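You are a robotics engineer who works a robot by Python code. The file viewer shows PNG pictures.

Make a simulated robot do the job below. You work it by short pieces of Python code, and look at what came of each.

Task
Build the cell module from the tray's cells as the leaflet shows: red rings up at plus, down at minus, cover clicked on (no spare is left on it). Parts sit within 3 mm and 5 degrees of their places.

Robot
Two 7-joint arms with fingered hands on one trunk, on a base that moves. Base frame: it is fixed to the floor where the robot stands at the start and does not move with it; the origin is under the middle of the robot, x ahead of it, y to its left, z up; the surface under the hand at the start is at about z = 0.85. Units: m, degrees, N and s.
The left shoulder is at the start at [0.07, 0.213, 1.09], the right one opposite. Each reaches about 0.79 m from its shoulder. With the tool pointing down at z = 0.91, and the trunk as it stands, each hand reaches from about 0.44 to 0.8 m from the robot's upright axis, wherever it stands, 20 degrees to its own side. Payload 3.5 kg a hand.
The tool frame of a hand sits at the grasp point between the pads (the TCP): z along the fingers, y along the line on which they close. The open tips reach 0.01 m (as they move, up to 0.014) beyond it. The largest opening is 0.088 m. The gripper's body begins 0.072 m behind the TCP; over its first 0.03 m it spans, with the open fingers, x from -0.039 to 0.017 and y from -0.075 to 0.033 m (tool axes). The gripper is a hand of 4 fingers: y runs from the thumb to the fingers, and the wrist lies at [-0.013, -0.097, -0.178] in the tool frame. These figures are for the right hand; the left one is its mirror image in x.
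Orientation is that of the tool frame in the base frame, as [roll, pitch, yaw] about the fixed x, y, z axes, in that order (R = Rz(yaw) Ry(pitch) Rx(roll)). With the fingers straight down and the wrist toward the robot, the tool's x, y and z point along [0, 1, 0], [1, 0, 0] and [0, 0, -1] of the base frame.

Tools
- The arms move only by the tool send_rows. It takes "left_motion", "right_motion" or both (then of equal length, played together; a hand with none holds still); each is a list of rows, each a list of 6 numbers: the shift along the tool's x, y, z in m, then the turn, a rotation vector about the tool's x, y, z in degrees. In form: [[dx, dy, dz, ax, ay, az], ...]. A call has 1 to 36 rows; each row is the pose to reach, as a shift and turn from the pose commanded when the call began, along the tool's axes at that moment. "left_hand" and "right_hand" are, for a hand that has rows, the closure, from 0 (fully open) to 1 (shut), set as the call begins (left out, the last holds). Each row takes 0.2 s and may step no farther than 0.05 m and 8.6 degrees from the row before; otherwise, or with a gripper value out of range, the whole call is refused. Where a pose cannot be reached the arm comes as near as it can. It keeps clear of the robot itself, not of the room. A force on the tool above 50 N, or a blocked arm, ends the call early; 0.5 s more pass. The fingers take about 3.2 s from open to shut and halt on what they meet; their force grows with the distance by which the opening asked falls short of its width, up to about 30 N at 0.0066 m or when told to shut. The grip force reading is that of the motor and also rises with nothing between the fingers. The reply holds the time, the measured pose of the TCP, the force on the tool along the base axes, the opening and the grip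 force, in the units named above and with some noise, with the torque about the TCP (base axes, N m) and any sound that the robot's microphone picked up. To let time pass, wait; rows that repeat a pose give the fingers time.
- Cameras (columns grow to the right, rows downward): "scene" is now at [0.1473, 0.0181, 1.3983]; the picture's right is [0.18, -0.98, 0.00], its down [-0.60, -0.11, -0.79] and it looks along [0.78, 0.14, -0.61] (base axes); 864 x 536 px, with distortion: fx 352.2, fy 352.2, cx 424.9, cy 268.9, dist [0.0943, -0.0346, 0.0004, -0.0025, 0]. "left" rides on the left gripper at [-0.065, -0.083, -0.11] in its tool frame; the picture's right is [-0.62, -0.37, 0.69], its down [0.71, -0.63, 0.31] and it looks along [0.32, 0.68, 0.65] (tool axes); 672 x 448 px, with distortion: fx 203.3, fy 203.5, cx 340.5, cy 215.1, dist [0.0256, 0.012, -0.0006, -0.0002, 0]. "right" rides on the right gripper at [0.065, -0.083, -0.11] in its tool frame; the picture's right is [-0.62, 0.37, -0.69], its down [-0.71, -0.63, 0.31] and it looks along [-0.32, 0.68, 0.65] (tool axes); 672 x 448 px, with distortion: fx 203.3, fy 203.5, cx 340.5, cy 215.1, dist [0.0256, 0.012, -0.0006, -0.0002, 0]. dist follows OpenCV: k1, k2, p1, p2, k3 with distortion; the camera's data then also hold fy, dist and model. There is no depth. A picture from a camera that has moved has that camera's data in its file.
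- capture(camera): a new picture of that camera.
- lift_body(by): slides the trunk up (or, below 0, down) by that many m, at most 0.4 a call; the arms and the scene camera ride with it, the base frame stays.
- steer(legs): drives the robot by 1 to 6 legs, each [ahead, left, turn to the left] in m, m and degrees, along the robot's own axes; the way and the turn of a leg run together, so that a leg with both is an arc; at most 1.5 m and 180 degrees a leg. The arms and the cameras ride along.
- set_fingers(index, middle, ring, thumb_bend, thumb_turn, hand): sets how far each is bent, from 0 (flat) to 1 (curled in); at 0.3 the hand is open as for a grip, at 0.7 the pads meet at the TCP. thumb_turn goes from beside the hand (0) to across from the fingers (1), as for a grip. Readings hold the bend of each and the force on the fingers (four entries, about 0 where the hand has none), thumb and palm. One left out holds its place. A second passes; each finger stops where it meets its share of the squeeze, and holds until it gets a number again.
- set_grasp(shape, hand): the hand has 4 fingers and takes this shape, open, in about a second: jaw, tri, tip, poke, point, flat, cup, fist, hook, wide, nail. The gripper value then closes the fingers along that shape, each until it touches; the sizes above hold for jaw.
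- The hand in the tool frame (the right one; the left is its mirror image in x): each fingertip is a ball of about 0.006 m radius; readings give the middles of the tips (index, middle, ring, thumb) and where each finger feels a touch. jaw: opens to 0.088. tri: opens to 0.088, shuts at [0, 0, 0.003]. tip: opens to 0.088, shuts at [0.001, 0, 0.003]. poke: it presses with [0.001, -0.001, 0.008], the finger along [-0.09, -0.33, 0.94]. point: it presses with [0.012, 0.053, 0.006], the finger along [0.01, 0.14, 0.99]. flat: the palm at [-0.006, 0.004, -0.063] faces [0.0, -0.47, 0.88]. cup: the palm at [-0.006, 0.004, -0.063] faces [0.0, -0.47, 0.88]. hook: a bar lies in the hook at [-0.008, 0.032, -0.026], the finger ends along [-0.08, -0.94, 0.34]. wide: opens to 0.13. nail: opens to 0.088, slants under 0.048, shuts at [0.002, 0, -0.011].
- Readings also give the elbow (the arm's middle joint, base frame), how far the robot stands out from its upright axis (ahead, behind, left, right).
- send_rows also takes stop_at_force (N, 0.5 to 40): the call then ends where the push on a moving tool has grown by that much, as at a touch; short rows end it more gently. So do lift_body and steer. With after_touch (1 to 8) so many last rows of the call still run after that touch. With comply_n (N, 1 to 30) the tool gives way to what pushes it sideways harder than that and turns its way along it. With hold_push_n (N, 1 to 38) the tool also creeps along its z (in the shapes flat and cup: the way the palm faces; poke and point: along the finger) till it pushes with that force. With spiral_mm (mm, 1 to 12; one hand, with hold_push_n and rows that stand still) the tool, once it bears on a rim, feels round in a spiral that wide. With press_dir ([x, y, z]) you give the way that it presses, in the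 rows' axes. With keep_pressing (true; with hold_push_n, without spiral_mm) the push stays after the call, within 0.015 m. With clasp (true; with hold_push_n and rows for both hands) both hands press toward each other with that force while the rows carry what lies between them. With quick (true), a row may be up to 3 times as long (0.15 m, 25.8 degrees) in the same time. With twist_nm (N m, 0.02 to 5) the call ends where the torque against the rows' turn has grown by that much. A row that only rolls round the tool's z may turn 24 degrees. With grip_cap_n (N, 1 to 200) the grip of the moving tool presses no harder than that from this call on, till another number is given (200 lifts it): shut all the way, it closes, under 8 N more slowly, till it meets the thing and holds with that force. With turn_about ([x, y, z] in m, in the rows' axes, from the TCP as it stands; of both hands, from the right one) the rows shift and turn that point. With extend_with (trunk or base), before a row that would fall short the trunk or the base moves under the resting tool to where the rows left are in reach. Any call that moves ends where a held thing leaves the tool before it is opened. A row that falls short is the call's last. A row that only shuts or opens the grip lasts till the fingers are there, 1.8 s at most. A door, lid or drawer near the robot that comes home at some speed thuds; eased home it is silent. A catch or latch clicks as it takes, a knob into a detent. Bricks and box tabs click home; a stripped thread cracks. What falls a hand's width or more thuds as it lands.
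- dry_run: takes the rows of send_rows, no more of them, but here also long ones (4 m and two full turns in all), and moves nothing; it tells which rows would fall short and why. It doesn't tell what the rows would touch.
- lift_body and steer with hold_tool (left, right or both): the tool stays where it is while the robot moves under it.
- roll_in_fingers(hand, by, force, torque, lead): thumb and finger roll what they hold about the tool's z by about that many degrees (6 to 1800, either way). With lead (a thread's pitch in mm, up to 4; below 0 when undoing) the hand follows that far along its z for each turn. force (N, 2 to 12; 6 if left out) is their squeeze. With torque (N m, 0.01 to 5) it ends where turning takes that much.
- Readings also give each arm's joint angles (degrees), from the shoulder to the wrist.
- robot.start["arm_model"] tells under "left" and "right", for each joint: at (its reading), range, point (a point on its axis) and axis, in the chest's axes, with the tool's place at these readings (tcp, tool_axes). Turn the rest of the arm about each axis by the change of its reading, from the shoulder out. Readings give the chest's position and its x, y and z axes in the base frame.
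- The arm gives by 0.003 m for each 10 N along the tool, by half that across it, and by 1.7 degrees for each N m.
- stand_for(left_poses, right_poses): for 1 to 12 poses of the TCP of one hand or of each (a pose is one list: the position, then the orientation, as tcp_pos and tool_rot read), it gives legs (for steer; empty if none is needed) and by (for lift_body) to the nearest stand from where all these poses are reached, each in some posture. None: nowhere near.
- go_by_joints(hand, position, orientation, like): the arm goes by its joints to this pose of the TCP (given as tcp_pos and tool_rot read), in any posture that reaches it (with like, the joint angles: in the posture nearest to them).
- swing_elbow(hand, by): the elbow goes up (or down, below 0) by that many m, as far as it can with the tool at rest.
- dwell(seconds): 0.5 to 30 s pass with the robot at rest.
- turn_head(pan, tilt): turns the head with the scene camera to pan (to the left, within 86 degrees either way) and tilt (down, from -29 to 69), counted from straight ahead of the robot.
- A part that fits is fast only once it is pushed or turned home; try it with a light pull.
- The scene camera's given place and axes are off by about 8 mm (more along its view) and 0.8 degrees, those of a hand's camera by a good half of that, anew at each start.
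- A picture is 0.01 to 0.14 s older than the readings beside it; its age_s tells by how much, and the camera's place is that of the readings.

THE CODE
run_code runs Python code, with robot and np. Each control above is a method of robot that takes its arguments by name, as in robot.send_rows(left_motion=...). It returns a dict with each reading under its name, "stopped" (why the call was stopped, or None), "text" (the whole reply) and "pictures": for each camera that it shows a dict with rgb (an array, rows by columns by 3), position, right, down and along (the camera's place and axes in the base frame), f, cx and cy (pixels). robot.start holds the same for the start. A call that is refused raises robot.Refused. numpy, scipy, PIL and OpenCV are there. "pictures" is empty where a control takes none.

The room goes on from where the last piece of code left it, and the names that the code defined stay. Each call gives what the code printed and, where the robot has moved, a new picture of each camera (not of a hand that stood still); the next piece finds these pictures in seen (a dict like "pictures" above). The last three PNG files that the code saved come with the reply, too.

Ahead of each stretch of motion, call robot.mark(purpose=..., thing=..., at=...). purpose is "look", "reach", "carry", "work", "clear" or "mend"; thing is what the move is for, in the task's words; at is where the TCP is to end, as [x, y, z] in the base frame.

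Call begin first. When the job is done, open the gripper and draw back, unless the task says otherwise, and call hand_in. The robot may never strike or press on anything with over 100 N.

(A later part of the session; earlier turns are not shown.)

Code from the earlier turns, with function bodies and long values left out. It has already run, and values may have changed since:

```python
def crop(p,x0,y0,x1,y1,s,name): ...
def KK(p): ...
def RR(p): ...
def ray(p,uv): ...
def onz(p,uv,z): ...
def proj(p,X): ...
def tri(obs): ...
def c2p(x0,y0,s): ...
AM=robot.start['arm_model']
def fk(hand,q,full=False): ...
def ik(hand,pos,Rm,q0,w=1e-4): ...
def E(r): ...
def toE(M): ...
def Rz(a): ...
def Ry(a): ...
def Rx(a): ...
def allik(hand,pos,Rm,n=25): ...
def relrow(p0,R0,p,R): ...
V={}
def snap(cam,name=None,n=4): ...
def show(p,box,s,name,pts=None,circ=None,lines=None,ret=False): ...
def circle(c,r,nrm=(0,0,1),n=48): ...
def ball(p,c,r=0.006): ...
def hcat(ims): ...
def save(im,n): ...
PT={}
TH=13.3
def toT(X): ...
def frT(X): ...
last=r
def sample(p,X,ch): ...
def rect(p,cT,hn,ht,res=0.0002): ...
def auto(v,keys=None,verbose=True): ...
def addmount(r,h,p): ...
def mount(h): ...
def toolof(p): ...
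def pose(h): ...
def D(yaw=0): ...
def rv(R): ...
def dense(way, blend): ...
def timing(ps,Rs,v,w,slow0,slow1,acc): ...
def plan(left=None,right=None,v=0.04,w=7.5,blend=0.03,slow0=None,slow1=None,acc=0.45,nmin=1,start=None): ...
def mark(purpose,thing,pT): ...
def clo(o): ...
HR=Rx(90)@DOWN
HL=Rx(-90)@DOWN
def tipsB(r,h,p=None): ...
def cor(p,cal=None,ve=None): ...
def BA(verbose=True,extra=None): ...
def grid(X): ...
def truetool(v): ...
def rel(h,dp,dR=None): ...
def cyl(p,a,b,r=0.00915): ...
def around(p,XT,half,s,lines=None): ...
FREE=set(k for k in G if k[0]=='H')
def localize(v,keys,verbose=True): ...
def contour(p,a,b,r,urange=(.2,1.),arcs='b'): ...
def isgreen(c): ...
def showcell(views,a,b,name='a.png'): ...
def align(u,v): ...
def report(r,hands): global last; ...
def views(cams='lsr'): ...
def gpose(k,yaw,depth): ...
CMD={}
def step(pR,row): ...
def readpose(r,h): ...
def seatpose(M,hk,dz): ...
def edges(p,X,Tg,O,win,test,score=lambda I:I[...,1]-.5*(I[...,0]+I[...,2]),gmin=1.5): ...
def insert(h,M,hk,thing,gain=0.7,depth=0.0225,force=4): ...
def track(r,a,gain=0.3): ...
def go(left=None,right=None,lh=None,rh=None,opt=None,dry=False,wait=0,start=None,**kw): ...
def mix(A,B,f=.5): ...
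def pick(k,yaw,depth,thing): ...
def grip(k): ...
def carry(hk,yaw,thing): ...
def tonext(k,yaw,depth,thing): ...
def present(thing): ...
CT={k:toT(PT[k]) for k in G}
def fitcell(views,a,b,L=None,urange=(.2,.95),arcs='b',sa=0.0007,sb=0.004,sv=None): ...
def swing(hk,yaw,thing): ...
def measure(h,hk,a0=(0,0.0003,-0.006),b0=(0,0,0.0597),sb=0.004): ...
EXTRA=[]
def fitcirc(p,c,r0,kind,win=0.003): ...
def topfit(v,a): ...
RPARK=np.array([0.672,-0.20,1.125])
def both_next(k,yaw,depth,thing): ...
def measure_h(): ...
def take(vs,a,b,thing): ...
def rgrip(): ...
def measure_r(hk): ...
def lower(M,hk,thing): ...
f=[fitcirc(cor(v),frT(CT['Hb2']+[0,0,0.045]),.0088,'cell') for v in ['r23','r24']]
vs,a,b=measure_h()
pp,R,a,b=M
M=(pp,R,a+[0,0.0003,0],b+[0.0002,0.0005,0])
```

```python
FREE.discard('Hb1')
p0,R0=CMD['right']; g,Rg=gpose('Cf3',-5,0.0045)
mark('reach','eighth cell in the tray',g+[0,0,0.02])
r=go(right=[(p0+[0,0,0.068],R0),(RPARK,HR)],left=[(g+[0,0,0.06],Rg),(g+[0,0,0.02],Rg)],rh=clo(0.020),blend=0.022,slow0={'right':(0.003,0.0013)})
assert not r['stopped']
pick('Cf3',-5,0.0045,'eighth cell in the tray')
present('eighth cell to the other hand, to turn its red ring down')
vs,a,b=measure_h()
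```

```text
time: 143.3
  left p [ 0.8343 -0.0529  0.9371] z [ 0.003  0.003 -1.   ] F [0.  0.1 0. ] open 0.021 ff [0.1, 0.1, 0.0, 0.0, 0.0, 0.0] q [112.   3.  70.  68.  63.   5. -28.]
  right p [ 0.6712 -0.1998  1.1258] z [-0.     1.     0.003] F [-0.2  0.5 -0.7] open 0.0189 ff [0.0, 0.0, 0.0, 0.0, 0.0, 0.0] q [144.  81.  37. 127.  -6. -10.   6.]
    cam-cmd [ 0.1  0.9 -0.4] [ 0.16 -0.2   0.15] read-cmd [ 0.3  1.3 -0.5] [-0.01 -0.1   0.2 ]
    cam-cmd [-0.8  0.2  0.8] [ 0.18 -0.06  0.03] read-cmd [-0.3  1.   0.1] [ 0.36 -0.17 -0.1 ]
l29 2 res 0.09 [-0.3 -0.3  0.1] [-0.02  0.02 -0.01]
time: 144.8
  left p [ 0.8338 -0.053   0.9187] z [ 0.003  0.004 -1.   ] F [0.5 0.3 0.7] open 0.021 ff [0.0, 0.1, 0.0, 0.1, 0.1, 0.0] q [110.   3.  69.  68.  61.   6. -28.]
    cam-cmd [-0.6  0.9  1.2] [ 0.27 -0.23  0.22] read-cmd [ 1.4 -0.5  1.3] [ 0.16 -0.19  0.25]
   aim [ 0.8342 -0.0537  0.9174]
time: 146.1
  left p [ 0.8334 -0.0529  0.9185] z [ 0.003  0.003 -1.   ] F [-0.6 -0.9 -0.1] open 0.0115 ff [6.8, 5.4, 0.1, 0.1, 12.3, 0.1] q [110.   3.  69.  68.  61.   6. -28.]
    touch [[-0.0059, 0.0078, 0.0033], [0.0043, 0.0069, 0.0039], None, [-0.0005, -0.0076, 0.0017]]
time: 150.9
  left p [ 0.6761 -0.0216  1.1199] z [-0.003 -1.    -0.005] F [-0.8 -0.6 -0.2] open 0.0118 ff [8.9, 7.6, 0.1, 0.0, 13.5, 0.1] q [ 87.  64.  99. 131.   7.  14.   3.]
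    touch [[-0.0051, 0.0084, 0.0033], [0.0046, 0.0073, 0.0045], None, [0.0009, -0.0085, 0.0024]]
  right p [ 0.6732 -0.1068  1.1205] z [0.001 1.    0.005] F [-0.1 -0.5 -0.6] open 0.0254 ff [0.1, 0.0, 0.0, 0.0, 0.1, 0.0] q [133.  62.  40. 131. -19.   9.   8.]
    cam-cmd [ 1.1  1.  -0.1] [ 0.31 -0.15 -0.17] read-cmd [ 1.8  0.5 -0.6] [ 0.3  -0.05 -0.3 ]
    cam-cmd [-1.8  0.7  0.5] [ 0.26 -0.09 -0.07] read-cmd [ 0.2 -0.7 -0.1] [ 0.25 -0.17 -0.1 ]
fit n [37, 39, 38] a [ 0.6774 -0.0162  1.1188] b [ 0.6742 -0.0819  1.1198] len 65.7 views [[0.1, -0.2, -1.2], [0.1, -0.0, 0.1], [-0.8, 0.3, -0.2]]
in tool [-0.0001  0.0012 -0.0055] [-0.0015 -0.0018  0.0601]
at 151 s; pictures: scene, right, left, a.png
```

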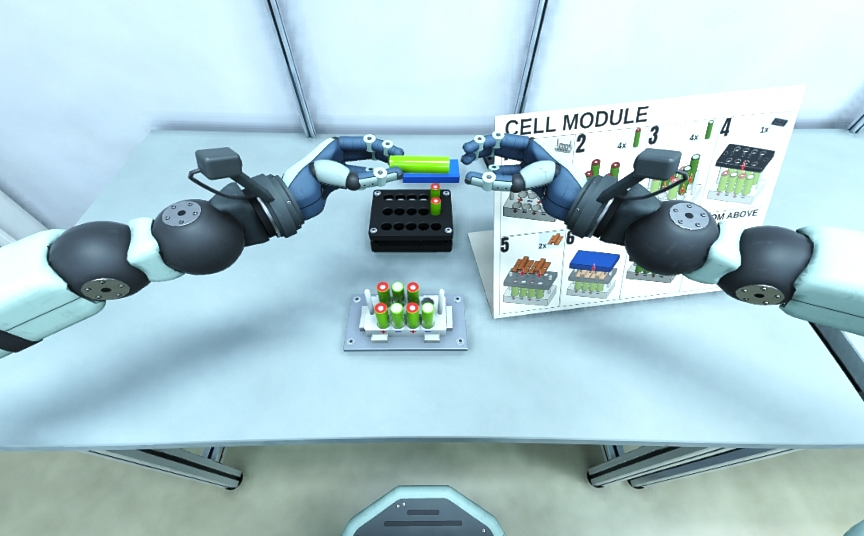

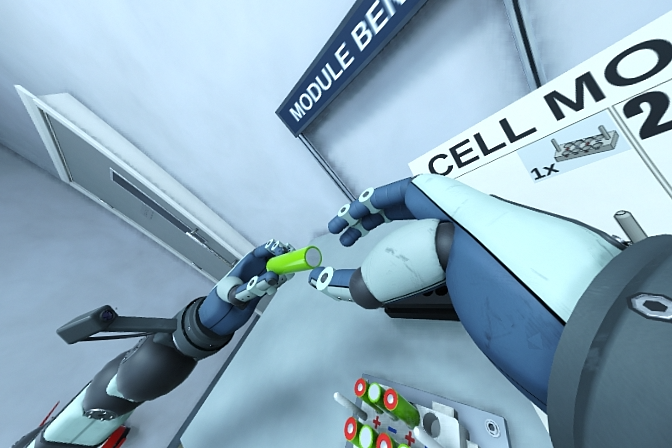

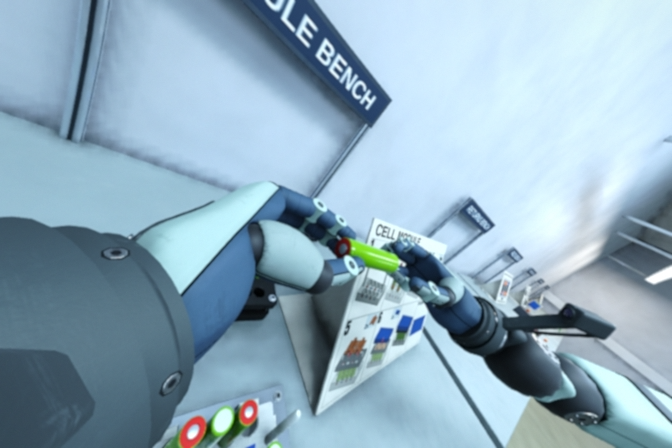

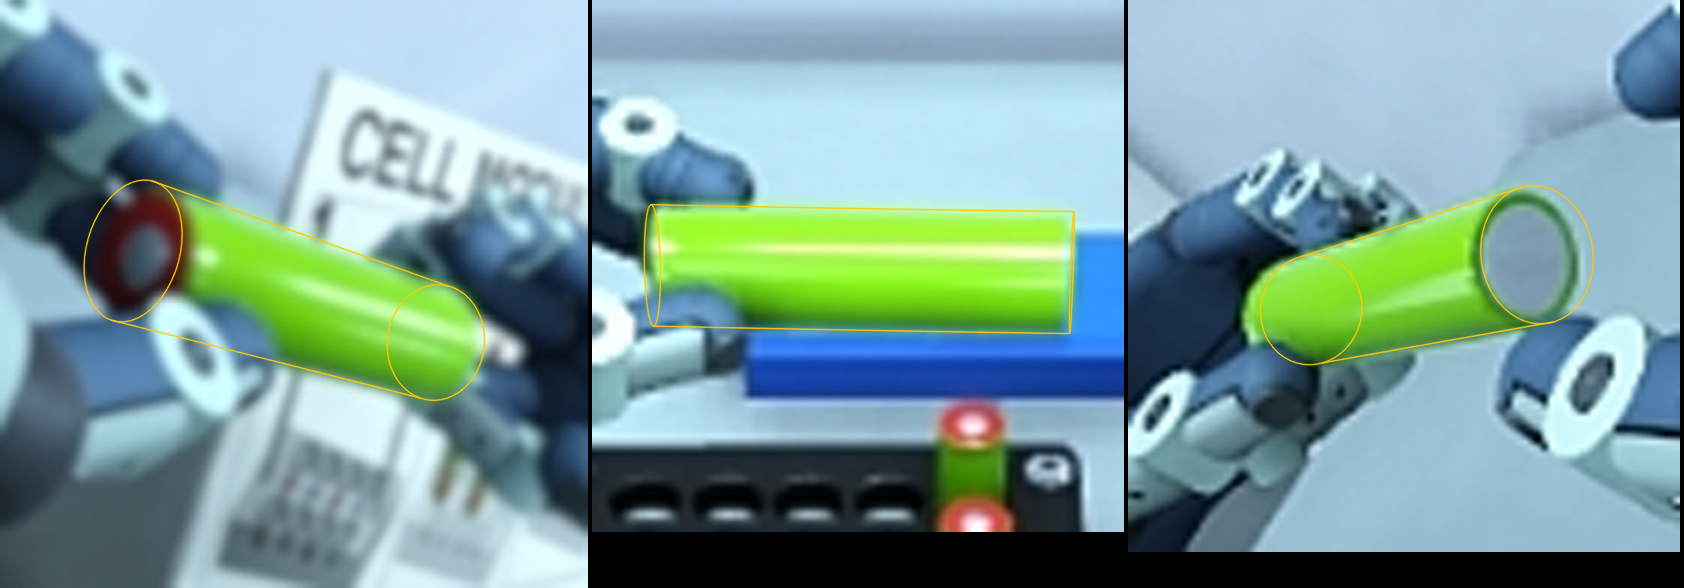

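```python
take(vs,a,b,'eighth cell, by its free end'); rgrip()
swing('Hb3',6,'eighth cell to a minus place')
M=measure_r('Hb3')
assert np.linalg.norm((M[3]-CT['Hb3'])[:2])<0.006
M=lower(M,'Hb3','eighth cell to a minus place')
```

```text
in right tool [-0.0006  0.0019  0.0247] [-0.0019  0.005   0.0903]
time: 152.4
  right p [ 0.6749 -0.0764  1.1212] z [ 0.05   0.999 -0.021] F [0.2 0.5 0.5] open 0.0241 ff [0.1, 0.0, 0.0, 0.0, 0.1, 0.0] q [132.  55.  43. 133. -19.  19.  10.]
    cam-cmd [-0.2  0.6  1.3] [-0.17  0.04 -0.1 ] read-cmd [-0.3 -0.1  0.2] [-0.16  0.02 -0.05]
  aim [ 0.6734 -0.0763  1.1201]
time: 153.9
  left p [ 0.6764 -0.0224  1.1195] z [-0.003 -1.    -0.003] F [-0.   1.1 -1.2] open 0.0118 ff [8.6, 7.4, 0.0, 0.0, 13.5, 0.0] q [ 87.  64.  99. 131.   7.  14.   3.]
    touch [[-0.0041, 0.0087, 0.0029], [0.0057, 0.0065, 0.0041], None, [0.001, -0.0086, 0.0021]]
  right p [ 0.6749 -0.0766  1.1213] z [ 0.05   0.999 -0.021] F [ 0.4 -0.3  0.3] open 0.0119 ff [6.0, 5.6, 0.0, 0.0, 10.7, 0.0] q [132.  55.  43. 133. -19.  19.  10.]
    touch [[0.0059, 0.0067, 0.003], [-0.005, 0.0089, 0.0035], None, [0.0007, -0.0086, 0.0022]]
time: 155.4
  left p [ 0.6763 -0.0224  1.1196] z [-0.003 -1.    -0.003] F [ 0.3 -0.1  0.3] open 0.0208 ff [0.1, 0.1, 0.0, 0.0, 0.1, 0.0] q [ 87.  64.  99. 131.   7.  14.   3.]
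time: 159.9
  left p [0.6746 0.1293 1.0996] z [-0.004 -1.    -0.001] F [-0.2 -0.4  0.2] open 0.0209 ff [0.0, 0.1, 0.0, 0.0, 0.1, 0.0] q [ 85.  88.  95. 124.   0. -17.  -0.]
  right p [ 0.6446 -0.0612  1.0018] z [-0.002 -0.    -1.   ] F [ 0.3 -0.2  1. ] open 0.0111 ff [5.2, 4.5, 0.0, 0.1, 9.2, 0.0] q [158.   3.  51. 122.  41.  -8.  17.]
    touch [[0.0056, 0.0062, 0.0031], [-0.0047, 0.0066, 0.0037], None, [0.0005, -0.0095, 0.0022]]
    cam-cmd [-0.5 -0.7 -0.4] [ 0.06  0.02 -0.23] read-cmd [ 0.7 -0.4 -0.8] [ 0.09 -0.05 -0.2 ]
    cam-cmd [ 1.8 -1.8 -1.4] [-0.02  0.1  -0.08] read-cmd [ 0.4 -0.7 -0.7] [-0.02  0.2  -0.  ]
r31 5 res 0.13 [-1.2  0.4  0.1] [ 0.14  0.04 -0.05]
l31 no features
disc r 7.1 e 0.24 [-0.2  0.7 -0. ]
fit n [37, 40] a [ 0.6433 -0.0601  1.0073] b [ 0.6415 -0.0605  0.9417] len 65.7 views [[-0.0, -0.0, 0.0], [1.0, 1.4, -1.9]]
in tool [ 0.0005  0.0001 -0.0055] [ 0.0002 -0.0016  0.0601] foot off [-0.0013 -0.0011  0.0605]
time: 161.5
  right p [ 0.6433 -0.0589  0.9486] z [ 0.027  0.002 -1.   ] F [ 0.1  0.2 -0.4] open 0.0122 ff [5.7, 4.9, 0.1, 0.0, 9.4, 0.1] q [152.  -2.  49. 125.  40.   4.  23.]
    touch [[0.0054, 0.0071, 0.0029], [-0.005, 0.0067, 0.0033], None, [0.0006, -0.0088, 0.0019]]
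    cam-cmd [0.4 0.5 0.6] [-0.25 -0.03  0.  ] read-cmd [ 1.6 -0.7 -1.2] [-0.32 -0.01 -0.05]
r32 4 res 0.14 [-0.3 -0.3 -0.8] [ 0.02  0.09 -0.1 ]
predicted foot off [-0.0001  0.0002  0.0063]
fit n [12] a [ 0.6427 -0.0589  0.9531] b [ 0.6415 -0.0578  0.8874] len 65.7 views [[0.0, -0.0, 0.0]]
in tool [ 0.0004  0.0001 -0.0055] [ 0.0017 -0.0026  0.0601] foot off [-0.0013  0.0016  0.0063]
at 161 s; pictures: scene, right, left, b.png, a.png
```

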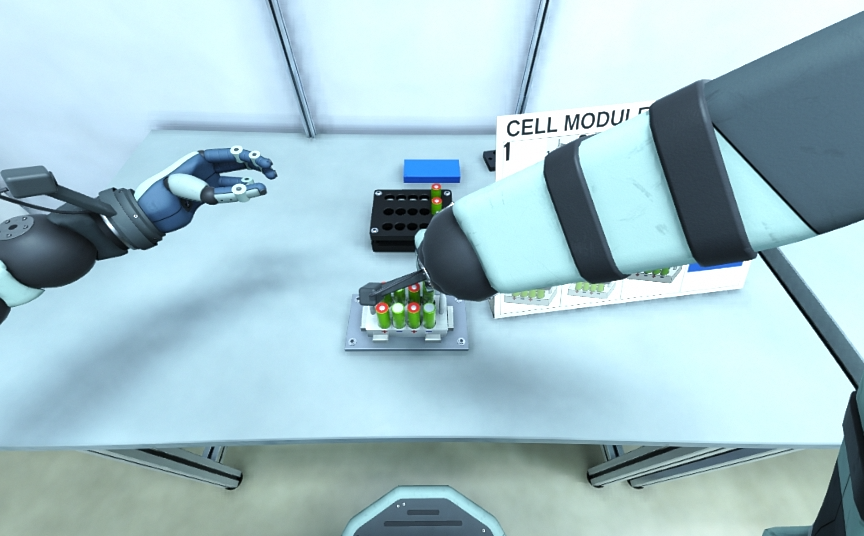

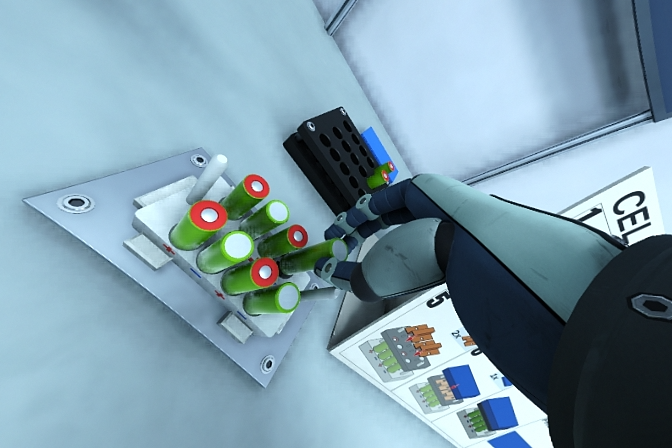

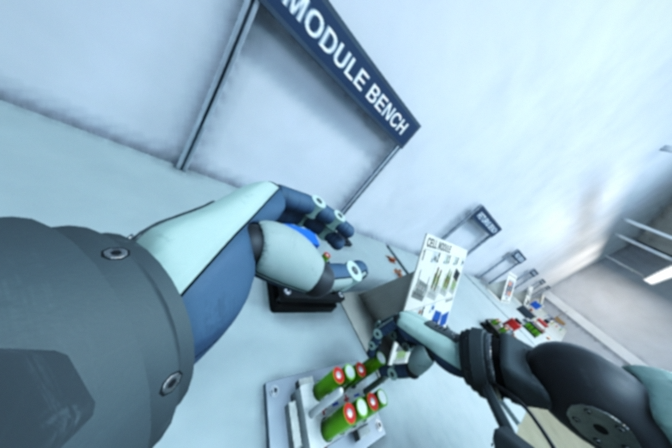

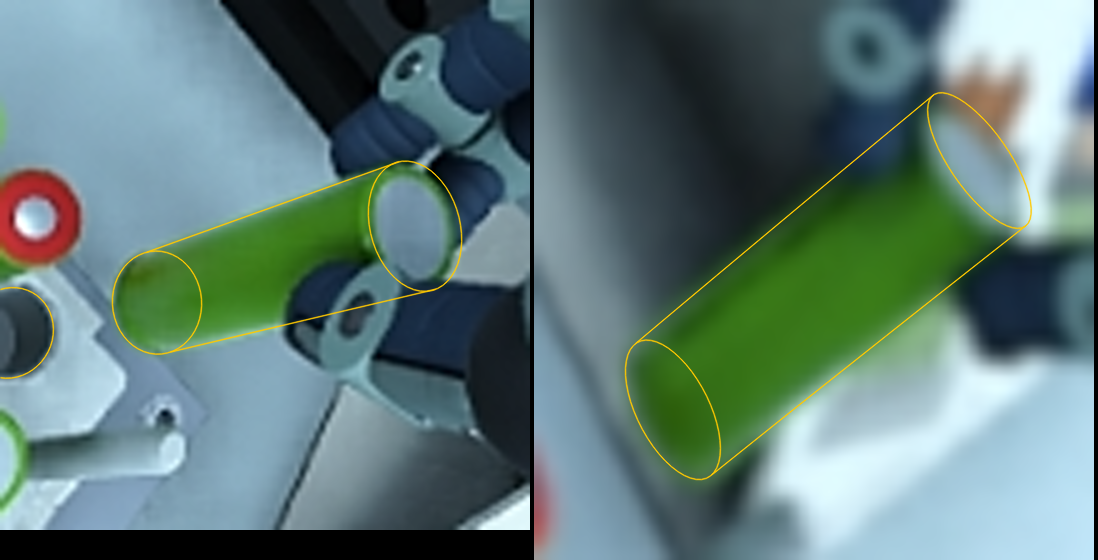

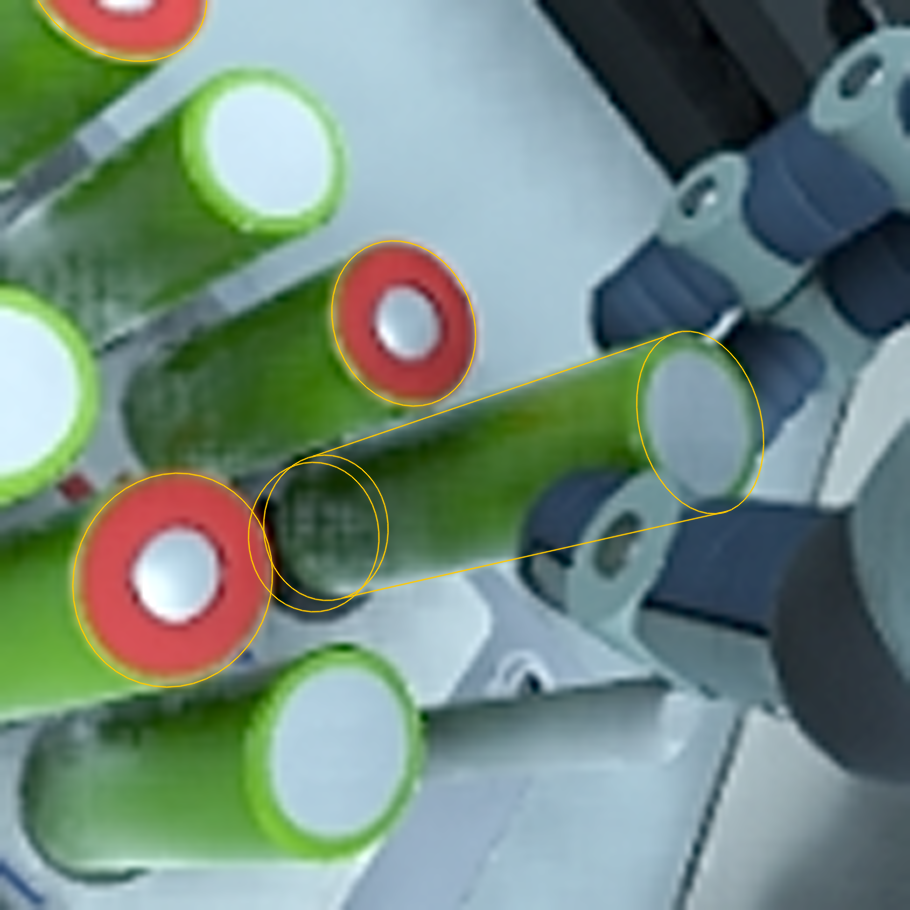

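```python
pp,R,a,b=M; M=(pp,R,a,pp+R@[0.0005,-0.0018,0.0601])
d=insert('right',M,'Hb3','eighth cell to a minus place',gain=0.9)
```

```text
time: 164.2 | stopped in row 10 (right hand): the force on the tool changed by as much as was asked; the commanded pose now lies on the row's line, as far along as the tool got
  right p [ 0.6428 -0.0581  0.9221] z [ 0.026  0.002 -1.   ] F [-0.4 -0.2  2.5] open 0.011 ff [6.3, 6.2, 0.1, 0.0, 11.1, 0.1] q [148.  -4.  48. 126.  40.   8.  24.]
    touch [[0.0062, 0.0068, 0.0039], [-0.0047, 0.0071, 0.003], None, [0.0, -0.0093, 0.002]]
    cam-cmd [-0.5  1.8  0.1] [-0.13  0.21 -0.03] read-cmd [ 1.5 -0.  -0.1] [-0.1   0.13 -0.04]
depth 19.2 mm
at 164 s; pictures: scene, right
```

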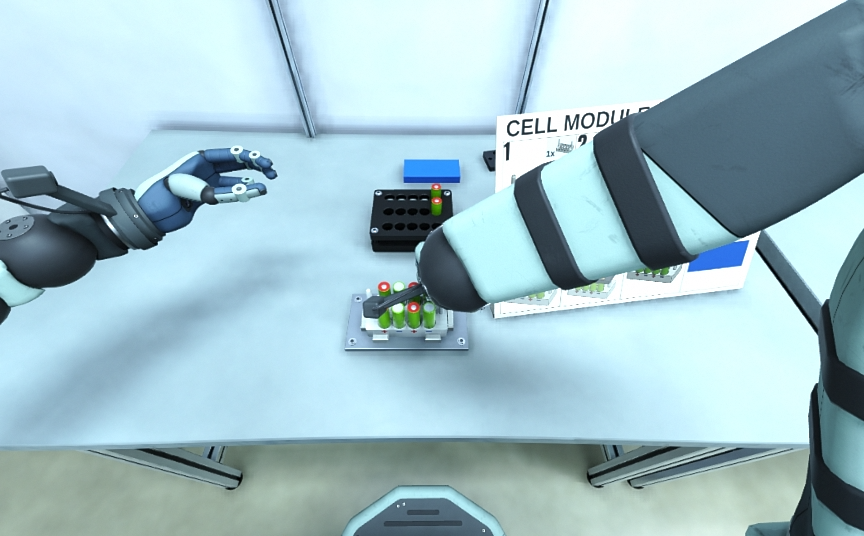

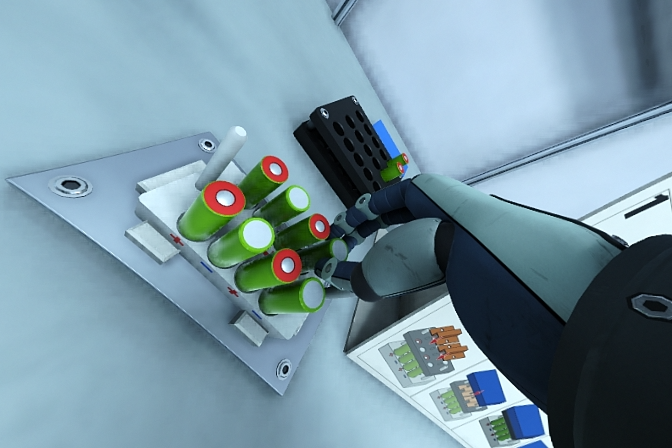

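```python
FREE.discard('Hb3')
def gam(p,g=.55): return dict(p,rgb=(255*(p['rgb']/255.)**g).astype(np.uint8))
X=[1.05,-0.26,0.857]
ims=[]
for v in ['l12','l16','l25','r2']:
    p=cor(v); uv=proj(p,frT(X))[0]; box=(int(uv[0]-45),max(0,int(uv[1]-55)),int(uv[0]+45),int(uv[1]+60)); print(v,box); ims.append(show(gam(p),box,5,'',ret=True))
save(hcat(ims),'a.png')
save(hcat([show(V['l19'],(330,215,490,400),5,'',ret=True),show(V['l17'],(260,200,460,430),4,'',ret=True)]),'b.png')
print(toT(onz(cor('s2'),(743,289),0.851)))
for k in ['leafTL','leafBL','leafFoot']: print(k,toT(PT[k]))
```

```text
l12 (370, 0, 460, 103)
l16 (359, 6, 449, 121)
l25 (350, 21, 440, 136)
r2 (288, 170, 378, 285)
[ 0.6885 -0.5871  0.851 ]
leafTL [ 0.7782 -0.1452  1.114 ]
leafBL [ 0.6294 -0.1678  0.8537]
leafFoot [ 0.8167 -0.14    0.8541]
at 164 s; pictures: a.png, b.png
```

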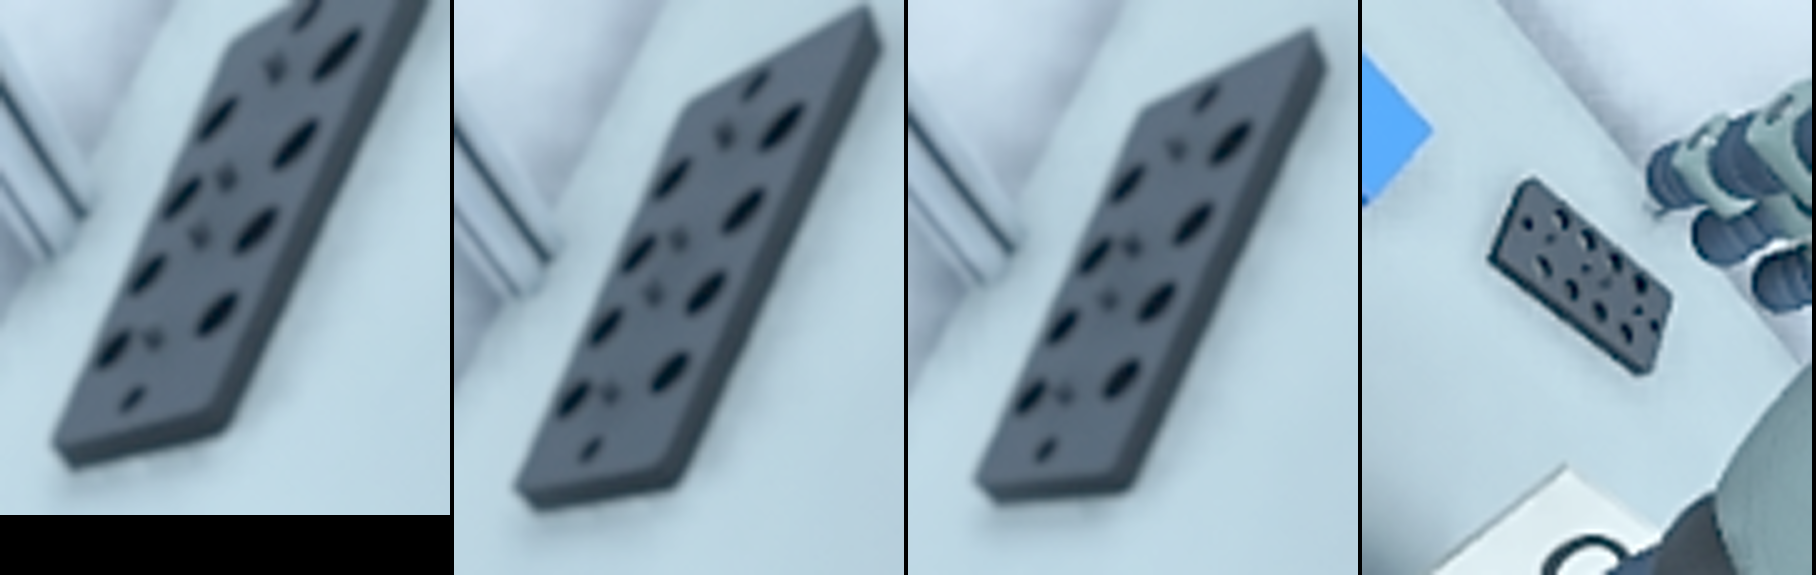

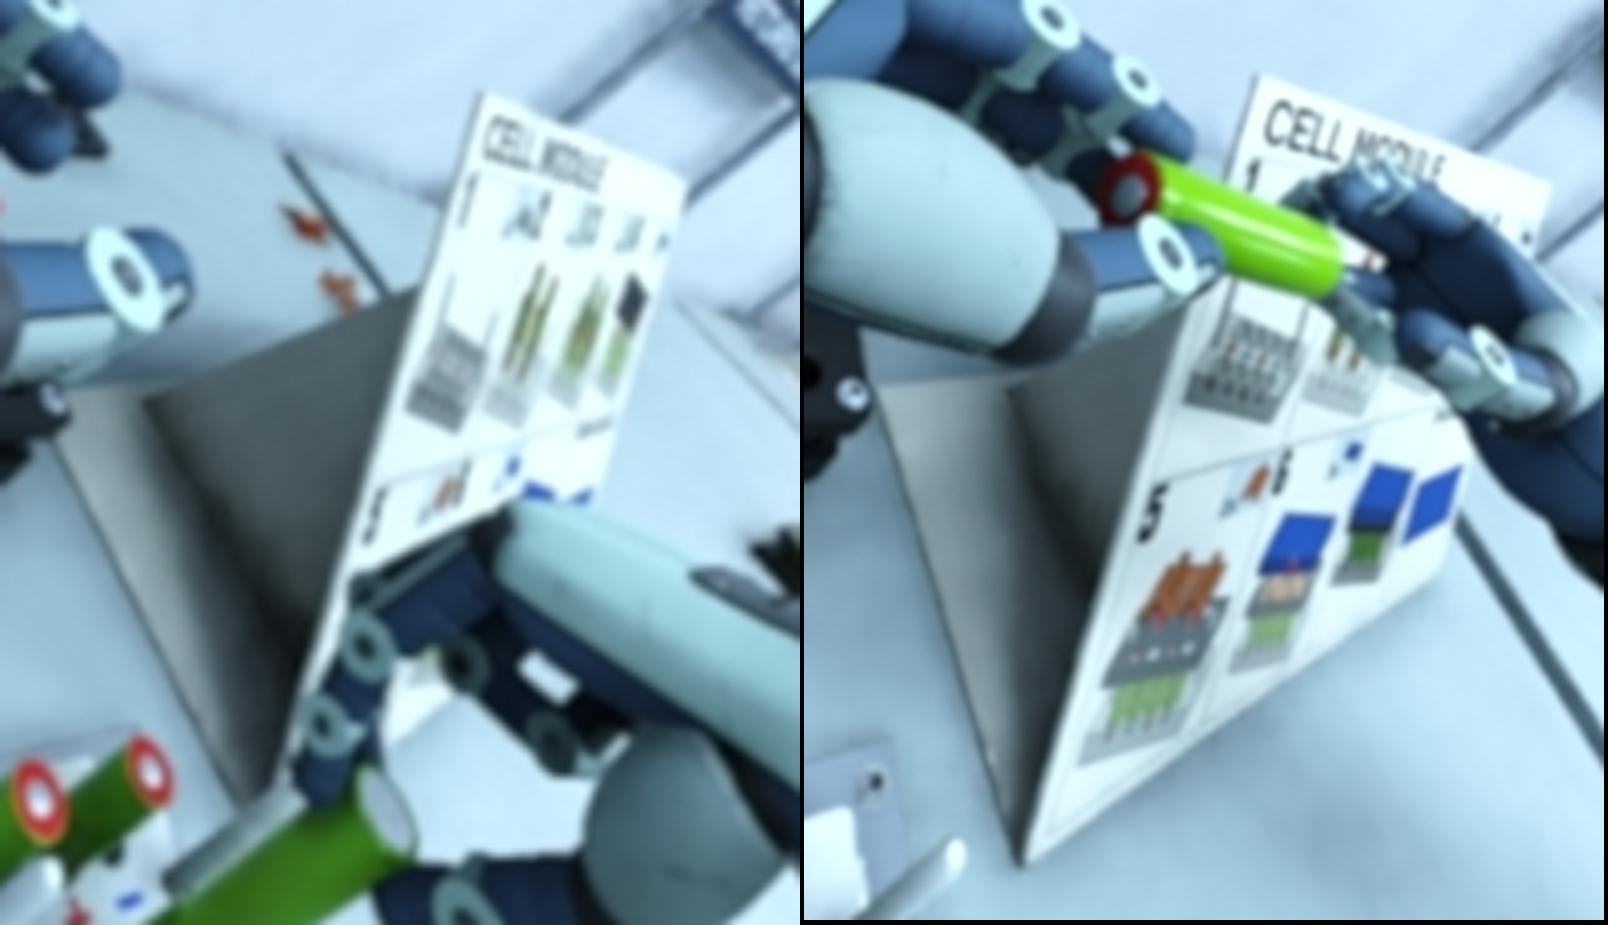

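```python
fs={'l12':(c2p(370,0,5),0),'l16':(c2p(359,6,5),454),'l25':(c2p(350,21,5),908),'r2':(c2p(288,170,5),1362)}
TP={'pL':[(133,399),(590,449),(1046,449),(1527,223)],'pR':[None,(753,87),(1207,99),(1654,326)],
'f0':[(218,314),(670,371),(1122,379),(1543,266)],'f3':[(336,54),(782,126),(1231,143),(1626,332)],'b0':[(113,349),(572,400),(1029,397),(1560,219)],'b3':[(218,118),(672,179),(1128,183),(1640,283)],
'cFLt':[(213,405),(667,463),(1121,464),(1489,254)],'cFLb':[(226,432),(677,488),(1131,490),(1488,261)],'cBLt':[(51,441),(513,487),(973,480),(1530,174)],'cBLb':[(71,471),(535,513),(996,506),None],'cFRt':[None,(867,5),(1312,27),(1650,368)],'cBRt':[(229,43),(686,101),(1143,107),(1675,296)],
'g0':[(153,339),(611,392),(1066,395),(1551,238)],'g1':[(201,236),(655,294),(1109,300),(1586,269)],'g2':[(227,178),(679,239),(1133,245),(1607,284)],'g3':[(277,69),(725,135),(1178,149),(1638,311)]}
TPX={}
for k,v in TP.items():
    X,e=tri([(cor(n),fs[n][0](q[0]-fs[n][1],q[1])) for n,q in zip(fs,v) if q]); TPX[k]=toT(X); print(k,toT(X),np.round(np.abs(e).max(),1))
# leaflet
print(tri([(cor('s2'),(806,87)),(cor('l19'),c2p(330,215,5)(686,187))]))
print(toT(tri([(cor('s2'),(806,87)),(cor('l19'),c2p(330,215,5)(686,187))])[0]))
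print('strut',toT(onz(cor('l19'),c2p(330,215,5)(143,399),0.853)))
for uv in [(310,137),(520,130)]: print('signpost',toT(onz(cor('s2'),uv,0.85)))
print('sign',toT(tri([(cor('s0'),(513,63)),(cor('r2'),(484,158))])[0]),toT(tri([(cor('s0'),(518,17)),(cor('r2'),(550,133))])[0]))
for uv in [(233,484),(596,482),(636,484)]: print('leg',toT(onz(cor('s2'),uv,0.0)))
for uv in [(715,240),(722,235),(864,215)]: print('bench2',toT(onz(cor('s1'),uv,0.85)))
```

```text
pL [ 1.0366 -0.2046  0.8639] 0.3
pR [ 1.0574 -0.3082  0.8632] 0.8
f0 [ 1.0246 -0.2275  0.8626] 0.6
f3 [ 1.0373 -0.2937  0.8627] 0.7
b0 [ 1.0561 -0.2188  0.8652] 0.3
b3 [ 1.0716 -0.2863  0.8633] 0.5
cFLt [ 0.9971 -0.1976  0.8691] 1.7
cFLb [ 1.0079 -0.2027  0.8523] 0.3
cBLt [ 1.0611 -0.191   0.8649] 0.6
cBLb [ 1.0604 -0.1907  0.8532] 0.4
cFRt [ 1.03   -0.3191  0.8642] 0.6
cBRt [ 1.0906 -0.3141  0.8604] 0.8
g0 [ 1.042  -0.2212  0.8641] 0.6
g1 [ 1.0452 -0.2486  0.8655] 0.6
g2 [ 1.0511 -0.266   0.8639] 0.6
g3 [ 1.0529 -0.2917  0.8663] 0.9
(array([ 0.9424, -0.3542,  1.1117]), [array([-0.2,  0.7]), array([ 0.1, -0.3])])
[ 0.8356 -0.5615  1.1117]
strut [ 0.8209 -0.2265  0.853 ]
signpost [1.1358 0.222  0.85  ]
signpost [ 1.1672 -0.2976  0.85  ]
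sign [ 1.1467 -0.2938  1.2273] [ 1.1171 -0.2821  1.3168]
leg [0.5086 0.5576 0.    ]
leg [ 0.5026 -0.6125  0.    ]
leg [ 0.4994 -0.7383  0.    ]
bench2 [ 0.4469 -0.6664  0.85  ]
bench2 [ 0.4546 -0.6872  0.85  ]
bench2 [ 0.4358 -0.9846  0.85  ]
at 164 s; pictures: none, as the robot has not moved
```

```python
base=np.array([0.2147,-0.05,0])
p0,R0=CMD['left']
for z in [1.0,0.92,0.85,0.75,0.66]:
    Rm=Rz(-35)@Ry(40 if z<0.9 else 10)@HL
    way=[(base+[0.38,0.3,1.0],HL),(base+[0.28,0.2,z],Rm),(base+[0.26,0.02,z],Rm)]+[(base+[x,0.02,z],Rm) for x in np.arange(0.24,-0.13,-0.02)]
    print(z,robot.dry_run(left_motion=[relrow(p0,R0,*w) for w in way])['text'].split('\n')[0][:700])
```

```text
1.0 left hand would fall short: row 3, 4, 5, 6, 7, 8, 9, 10, 11, 12, 13, 14, 15, 16, 17, 18, 19, 20, 21, 22 (row 3: joint 4 at its end (1 is at the shoulder); short by 0.023 m and 0.0 degrees; the last pose is in reach with the trunk moved by -0.55 m; with extend_with the robot looks for a place from which the rows are in reach)
0.92 left hand would fall short: row 6, 7, 8, 9, 10, 11, 12, 13, 14, 15, 16, 17, 18, 19, 20, 21, 22 (row 6: joint 4 at its end (1 is at the shoulder); short by 0.017 m and 0.0 degrees; no clear posture reaches the last pose from here; it does with the base 0.0 m ahead and -0.1 to the left; with extend_with the robot looks for a place from which the rows are in reach)
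0.85 left hand would fall short: row 8, 9, 10, 11, 12, 13, 14, 15, 16, 17, 18, 19, 20, 21, 22 (row 8: joint 4 at its end (1 is at the shoulder); short by 0.02 m and 0.0 degrees; no clear posture reaches the last pose from here; it does with the base -0.1 m ahead and 0.0 to the left and the trunk moved by 0.15; with extend_with the robot looks for a place from which the rows are in reach)
0.75 left hand would fall short: row 18, 19, 20, 21, 22 (row 18: the arm would meet the robot's body; short by 0.004 m and 0.0 degrees; no clear posture reaches the last pose from here; it does with the base -0.1 m ahead and 0.0 to the left; with extend_with the robot looks for a place from which the rows are in reach)
0.66 left hand would fall short: row 18, 19, 20, 21, 22 (row 18: the arm would meet the robot's body; short by 0.004 m and 0.0 degrees; no clear posture reaches the last pose from here; it does with the base -0.1 m ahead and 0.0 to the left; with extend_with the robot looks for a place from which the rows are in reach)
at 164 s; pictures: scene
```

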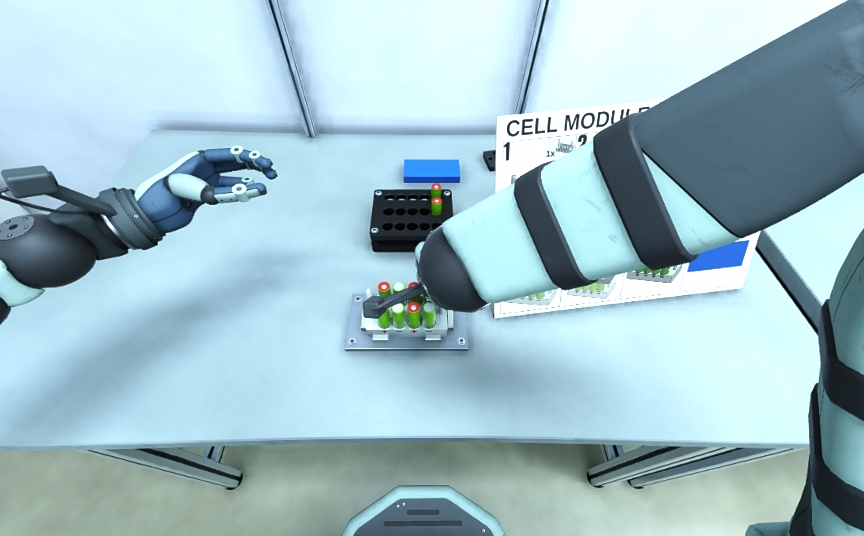

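```python
p=cor(snap('scene','sC'))
def chest(r): return toT(r['chest position']),Rz(-TH)@np.array(r['chest axes']).T
cp,cR=np.array([0.2147,-0.05,1.089]),np.eye(3)
def links(h,q,cp,cR):
    T,A,P_,ax=fk(h,q,True); P_=cp+P_@cR.T; T=cp+cR@T; A=cR@A; s=1 if h=='right' else -1
    t=lambda x,y,z:T+A@[s*x,y,z]
    el2=P_[4]+ax[3]*0+(P_[3]-P_[4])
    return [('upper',P_[1],P_[3],.058),('fore',P_[3],P_[4],.047),('wrist',P_[4],P_[5],.042),('flange',P_[5],t(-.013,-.045,-.108),.034),('palm',t(-.01,-.035,-.1),t(-.01,.015,-.065),.032),('cam',t(.065,-.09,-.118),t(.065,-.085,-.112),.027),
            ('fing',t(-.01,.04,-.04),t(-.01,.045,-.01),.022),('thumb',t(-.005,-.035,-.05),t(0,-.05,0),.014)]
ls=[]
for h in ('left','right'):
    for nm,a,b,rad in links(h,last[h+'_joint angles'],cp,cR):
        for u in np.linspace(0,1,3):
            c=frT(a+(b-a)*u)
            if (c-p['position'])@p['along']>0.17 and np.abs(proj(p,c)[0]-[425,268]).max()<520: ls.append(ball(p,c,rad))
show(p,(0,0,864,536),1.6,'a.png',lines=ls)
LB=[np.array(x) for x in ([0.6294,-0.1678,0.853],[0.6885,-0.5871,0.853],[0.7782,-0.1452,1.114],[0.8356,-0.5615,1.113])]
u,w=np.meshgrid(np.linspace(0,1,43),np.linspace(0,1,31));u=u.reshape(-1,1);w=w.reshape(-1,1)
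LEAF=(LB[0]*(1-u)+LB[1]*u)*(1-w)+(LB[2]*(1-u)+LB[3]*u)*w
u2=.2+.6*u; STRUT=((np.array([0.8167,-0.14,.853])*(1-u2)+np.array([0.875,-0.558,.853])*u2))*(1-w)+((LB[0]*(1-u2)+LB[1]*u2)*.25+(LB[2]*(1-u2)+LB[3]*u2)*.75)*w
SIGN=np.r_[np.c_[1.115+0*u,-0.31+0.58*u,1.225+.1*w],np.c_[1.125+0*w[::43],-0.29+0*w[::43],.85+.4*w[::43]]]
from scipy.spatial import cKDTree
TREE=cKDTree(np.r_[LEAF,STRUT,SIGN])
def clear(h,q,cp,cR):
    return min(((TREE.query(a+(b-a)*np.linspace(0,1,16)[:,None])[0].min()-rad),nm) for nm,a,b,rad in links(h,q,cp,cR))
def sim(h,q,start,way,cp,cR=np.eye(3),blend=0.03,verbose=True):
    ps,Rs=dense([start]+way,blend); q=np.array(q,float); worst=(9,); emax=0; rg=np.array(AM[h]['range']); mj=(999,)
    for i in list(range(0,len(ps),4))+[len(ps)-1]:
        q,e,a=ik(h,cR.T@(ps[i]-cp),cR.T@Rs[i],q); emax=max(emax,e); c=clear(h,q,cp,cR); m=np.minimum(q-rg[:,0],rg[:,1]-q)
        if c[0]<worst[0]: worst=(round(c[0],3),c[1],np.round(ps[i],3))
        if m.min()<mj[0]: mj=(round(m.min()),int(m.argmin())+1)
    if verbose: print(h,'q',np.round(q),'err %.4f'%emax,'worst',worst,'end %.3f'%c[0],'margin',mj,'elbow',np.round(cp+cR@fk(h,q,True)[2][3],3))
    return q
qr=last['right_joint angles']; p0,R0=CMD['right']; TOPC=np.array([1.047,-0.2564,0.864])
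w1=[(p0+[0,0,0.06],R0),(np.array([0.64,-0.1,1.02]),D(8))]
q1=sim('right',qr,CMD['right'],w1,cp)
cp2=cp+[0,0,0.185]; s2=(w1[-1][0]+[0,0,0.185],D(8)); w2=[(np.array([0.79,-0.2564,1.19]),D(11))]
q2=sim('right',q1,s2,w2,cp2)
for dn in [0.18,0.21,0.23]:
    q3=sim('right',q2,(w2[-1][0]+[dn,0,0],D(11)),[(TOPC+[0,0,0.16],D(11)),(TOPC,D(11))],cp2+[dn,0,0])
q4=sim('right',q2,w2[-1],[(np.array([0.66,-0.08,1.14]),D(3)),(np.array([0.625,-0.026,1.0]),D(0)),(np.array([0.625,-0.026,0.93]),D(0))],cp2)
```

```text
right q [161.  11.  48. 126.  39.  -9.  10.] err 0.0000 worst (np.float64(0.042), 'fing', array([ 0.64, -0.1 ,  1.02])) end 0.042 margin (9, 1) elbow [ 0.393 -0.299  1.362]
right q [147.  26.  26.  98.  28. -15. -30.] err 0.0000 worst (np.float64(0.069), 'fing', array([ 0.763, -0.228,  1.193])) end 0.074 margin (9, 1) elbow [ 0.451 -0.379  1.488]
right q [ 90.  15.  26.  57.   6.  -1. -35.] err 0.0000 worst (np.float64(0.018), 'fore', array([ 1.047, -0.256,  0.864])) end 0.018 margin (23, 1) elbow [ 0.75  -0.328  1.251]
right q [ 94.  18.  25.  69.   6.   7. -36.] err 0.0000 worst (np.float64(0.023), 'fing', array([ 1.047, -0.256,  0.987])) end 0.024 margin (23, 1) elbow [ 0.777 -0.344  1.271]
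right q [ 97.  20.  24.  76.   6.  11. -36.] err 0.0000 worst (np.float64(0.023), 'fing', array([ 1.047, -0.256,  0.987])) end 0.024 margin (23, 1) elbow [ 0.795 -0.353  1.281]
right q [115. -23.  41. 111.  51.  25.  39.] err 0.0000 worst (np.float64(0.038), 'fing', array([ 0.709, -0.147,  1.159])) end 0.102 margin (0, 2) elbow [ 0.531 -0.132  1.366]
at 164 s; pictures: a.png
```

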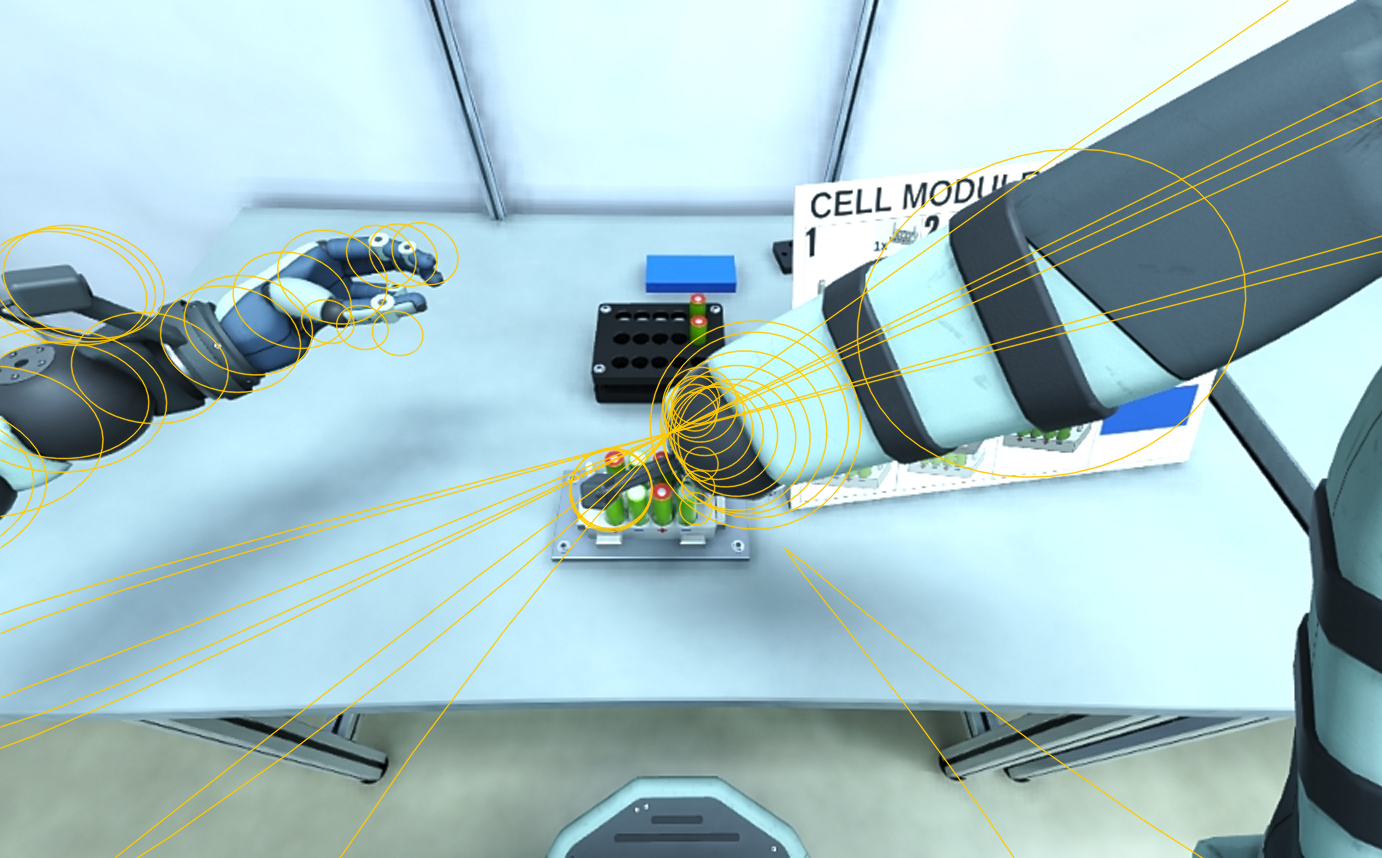

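```python
p0,R0=CMD['right']; wp=np.array([0.66,-0.065,1.015])
q1=sim('right',qr,CMD['right'],[(p0+[0,0,0.05],R0),(wp,D(8))],cp)
sim('right',q1,(wp+[0.21,0,0.185],D(8)),[(np.array([0.99,-0.22,1.14]),D(11)),(TOPC+[-0.005,0,0.10],D(11)),(TOPC,D(11))],cp+[0.21,0,0.185],blend=0.06)
mark('clear','eighth cell',wp)
r=go(right=[(p0+[0,0,0.05],R0),(wp,D(8))],rh=clo(0.020),blend=0.02,v=0.03,slow0=(0.002,0.001))
vs=views('sr'); VM=vs
mark('reach','top holder behind the leaflet',wp+[0,0,0.185])
r=robot.lift_body(by=0.185); report(r,['left','right']); print(r['chest position'],r['trunk travel left (down, up)'])
```

```text
right q [157.   4.  49. 118.  39. -10.  11.] err 0.0000 worst (np.float64(0.065), 'fing', array([ 0.66 , -0.065,  1.015])) end 0.065 margin (13, 1) elbow [ 0.413 -0.265  1.355]
right q [ 95.  17.  23.  69.   5.   6. -34.] err 0.0000 worst (np.float64(0.024), 'fing', array([ 1.047, -0.256,  0.864])) end 0.024 margin (13, 1) elbow [ 0.778 -0.34   1.273]
time: 166.8
  right p [ 0.6613 -0.0651  1.0144] z [ 0.003  0.001 -1.   ] F [ 1.  -0.5  0.1] open 0.0202 ff [0.0, 0.0, 0.0, 0.1, 0.0, 0.1] q [158.   5.  49. 119.  39. -10.  12.]
    cam-cmd [ 1.3 -0.1 -0.6] [ 0.04 -0.18  0.09] read-cmd [-1.1 -0.5 -0.9] [ 0.01 -0.1   0.  ]
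time: 169.6
  left p [0.6757 0.1309 1.2837] z [-0.005 -1.    -0.001] F [ 0.3  0.  -0.2] open 0.0209 ff [0.0, 0.1, 0.1, 0.0, 0.0, 0.0] q [ 86.  88.  94. 124.   0. -17.  -0.]
  right p [ 0.6601 -0.0639  1.1989] z [ 0.001 -0.    -1.   ] F [-0.7 -0.2 -0.8] open 0.0202 ff [0.0, 0.1, 0.0, 0.1, 0.0, 0.0] q [158.   5.  49. 119.  39. -10.  12.]
[0.2195, 0.0031, 1.2743] [-0.838, 0.002]
at 170 s; pictures: scene, right, left
```

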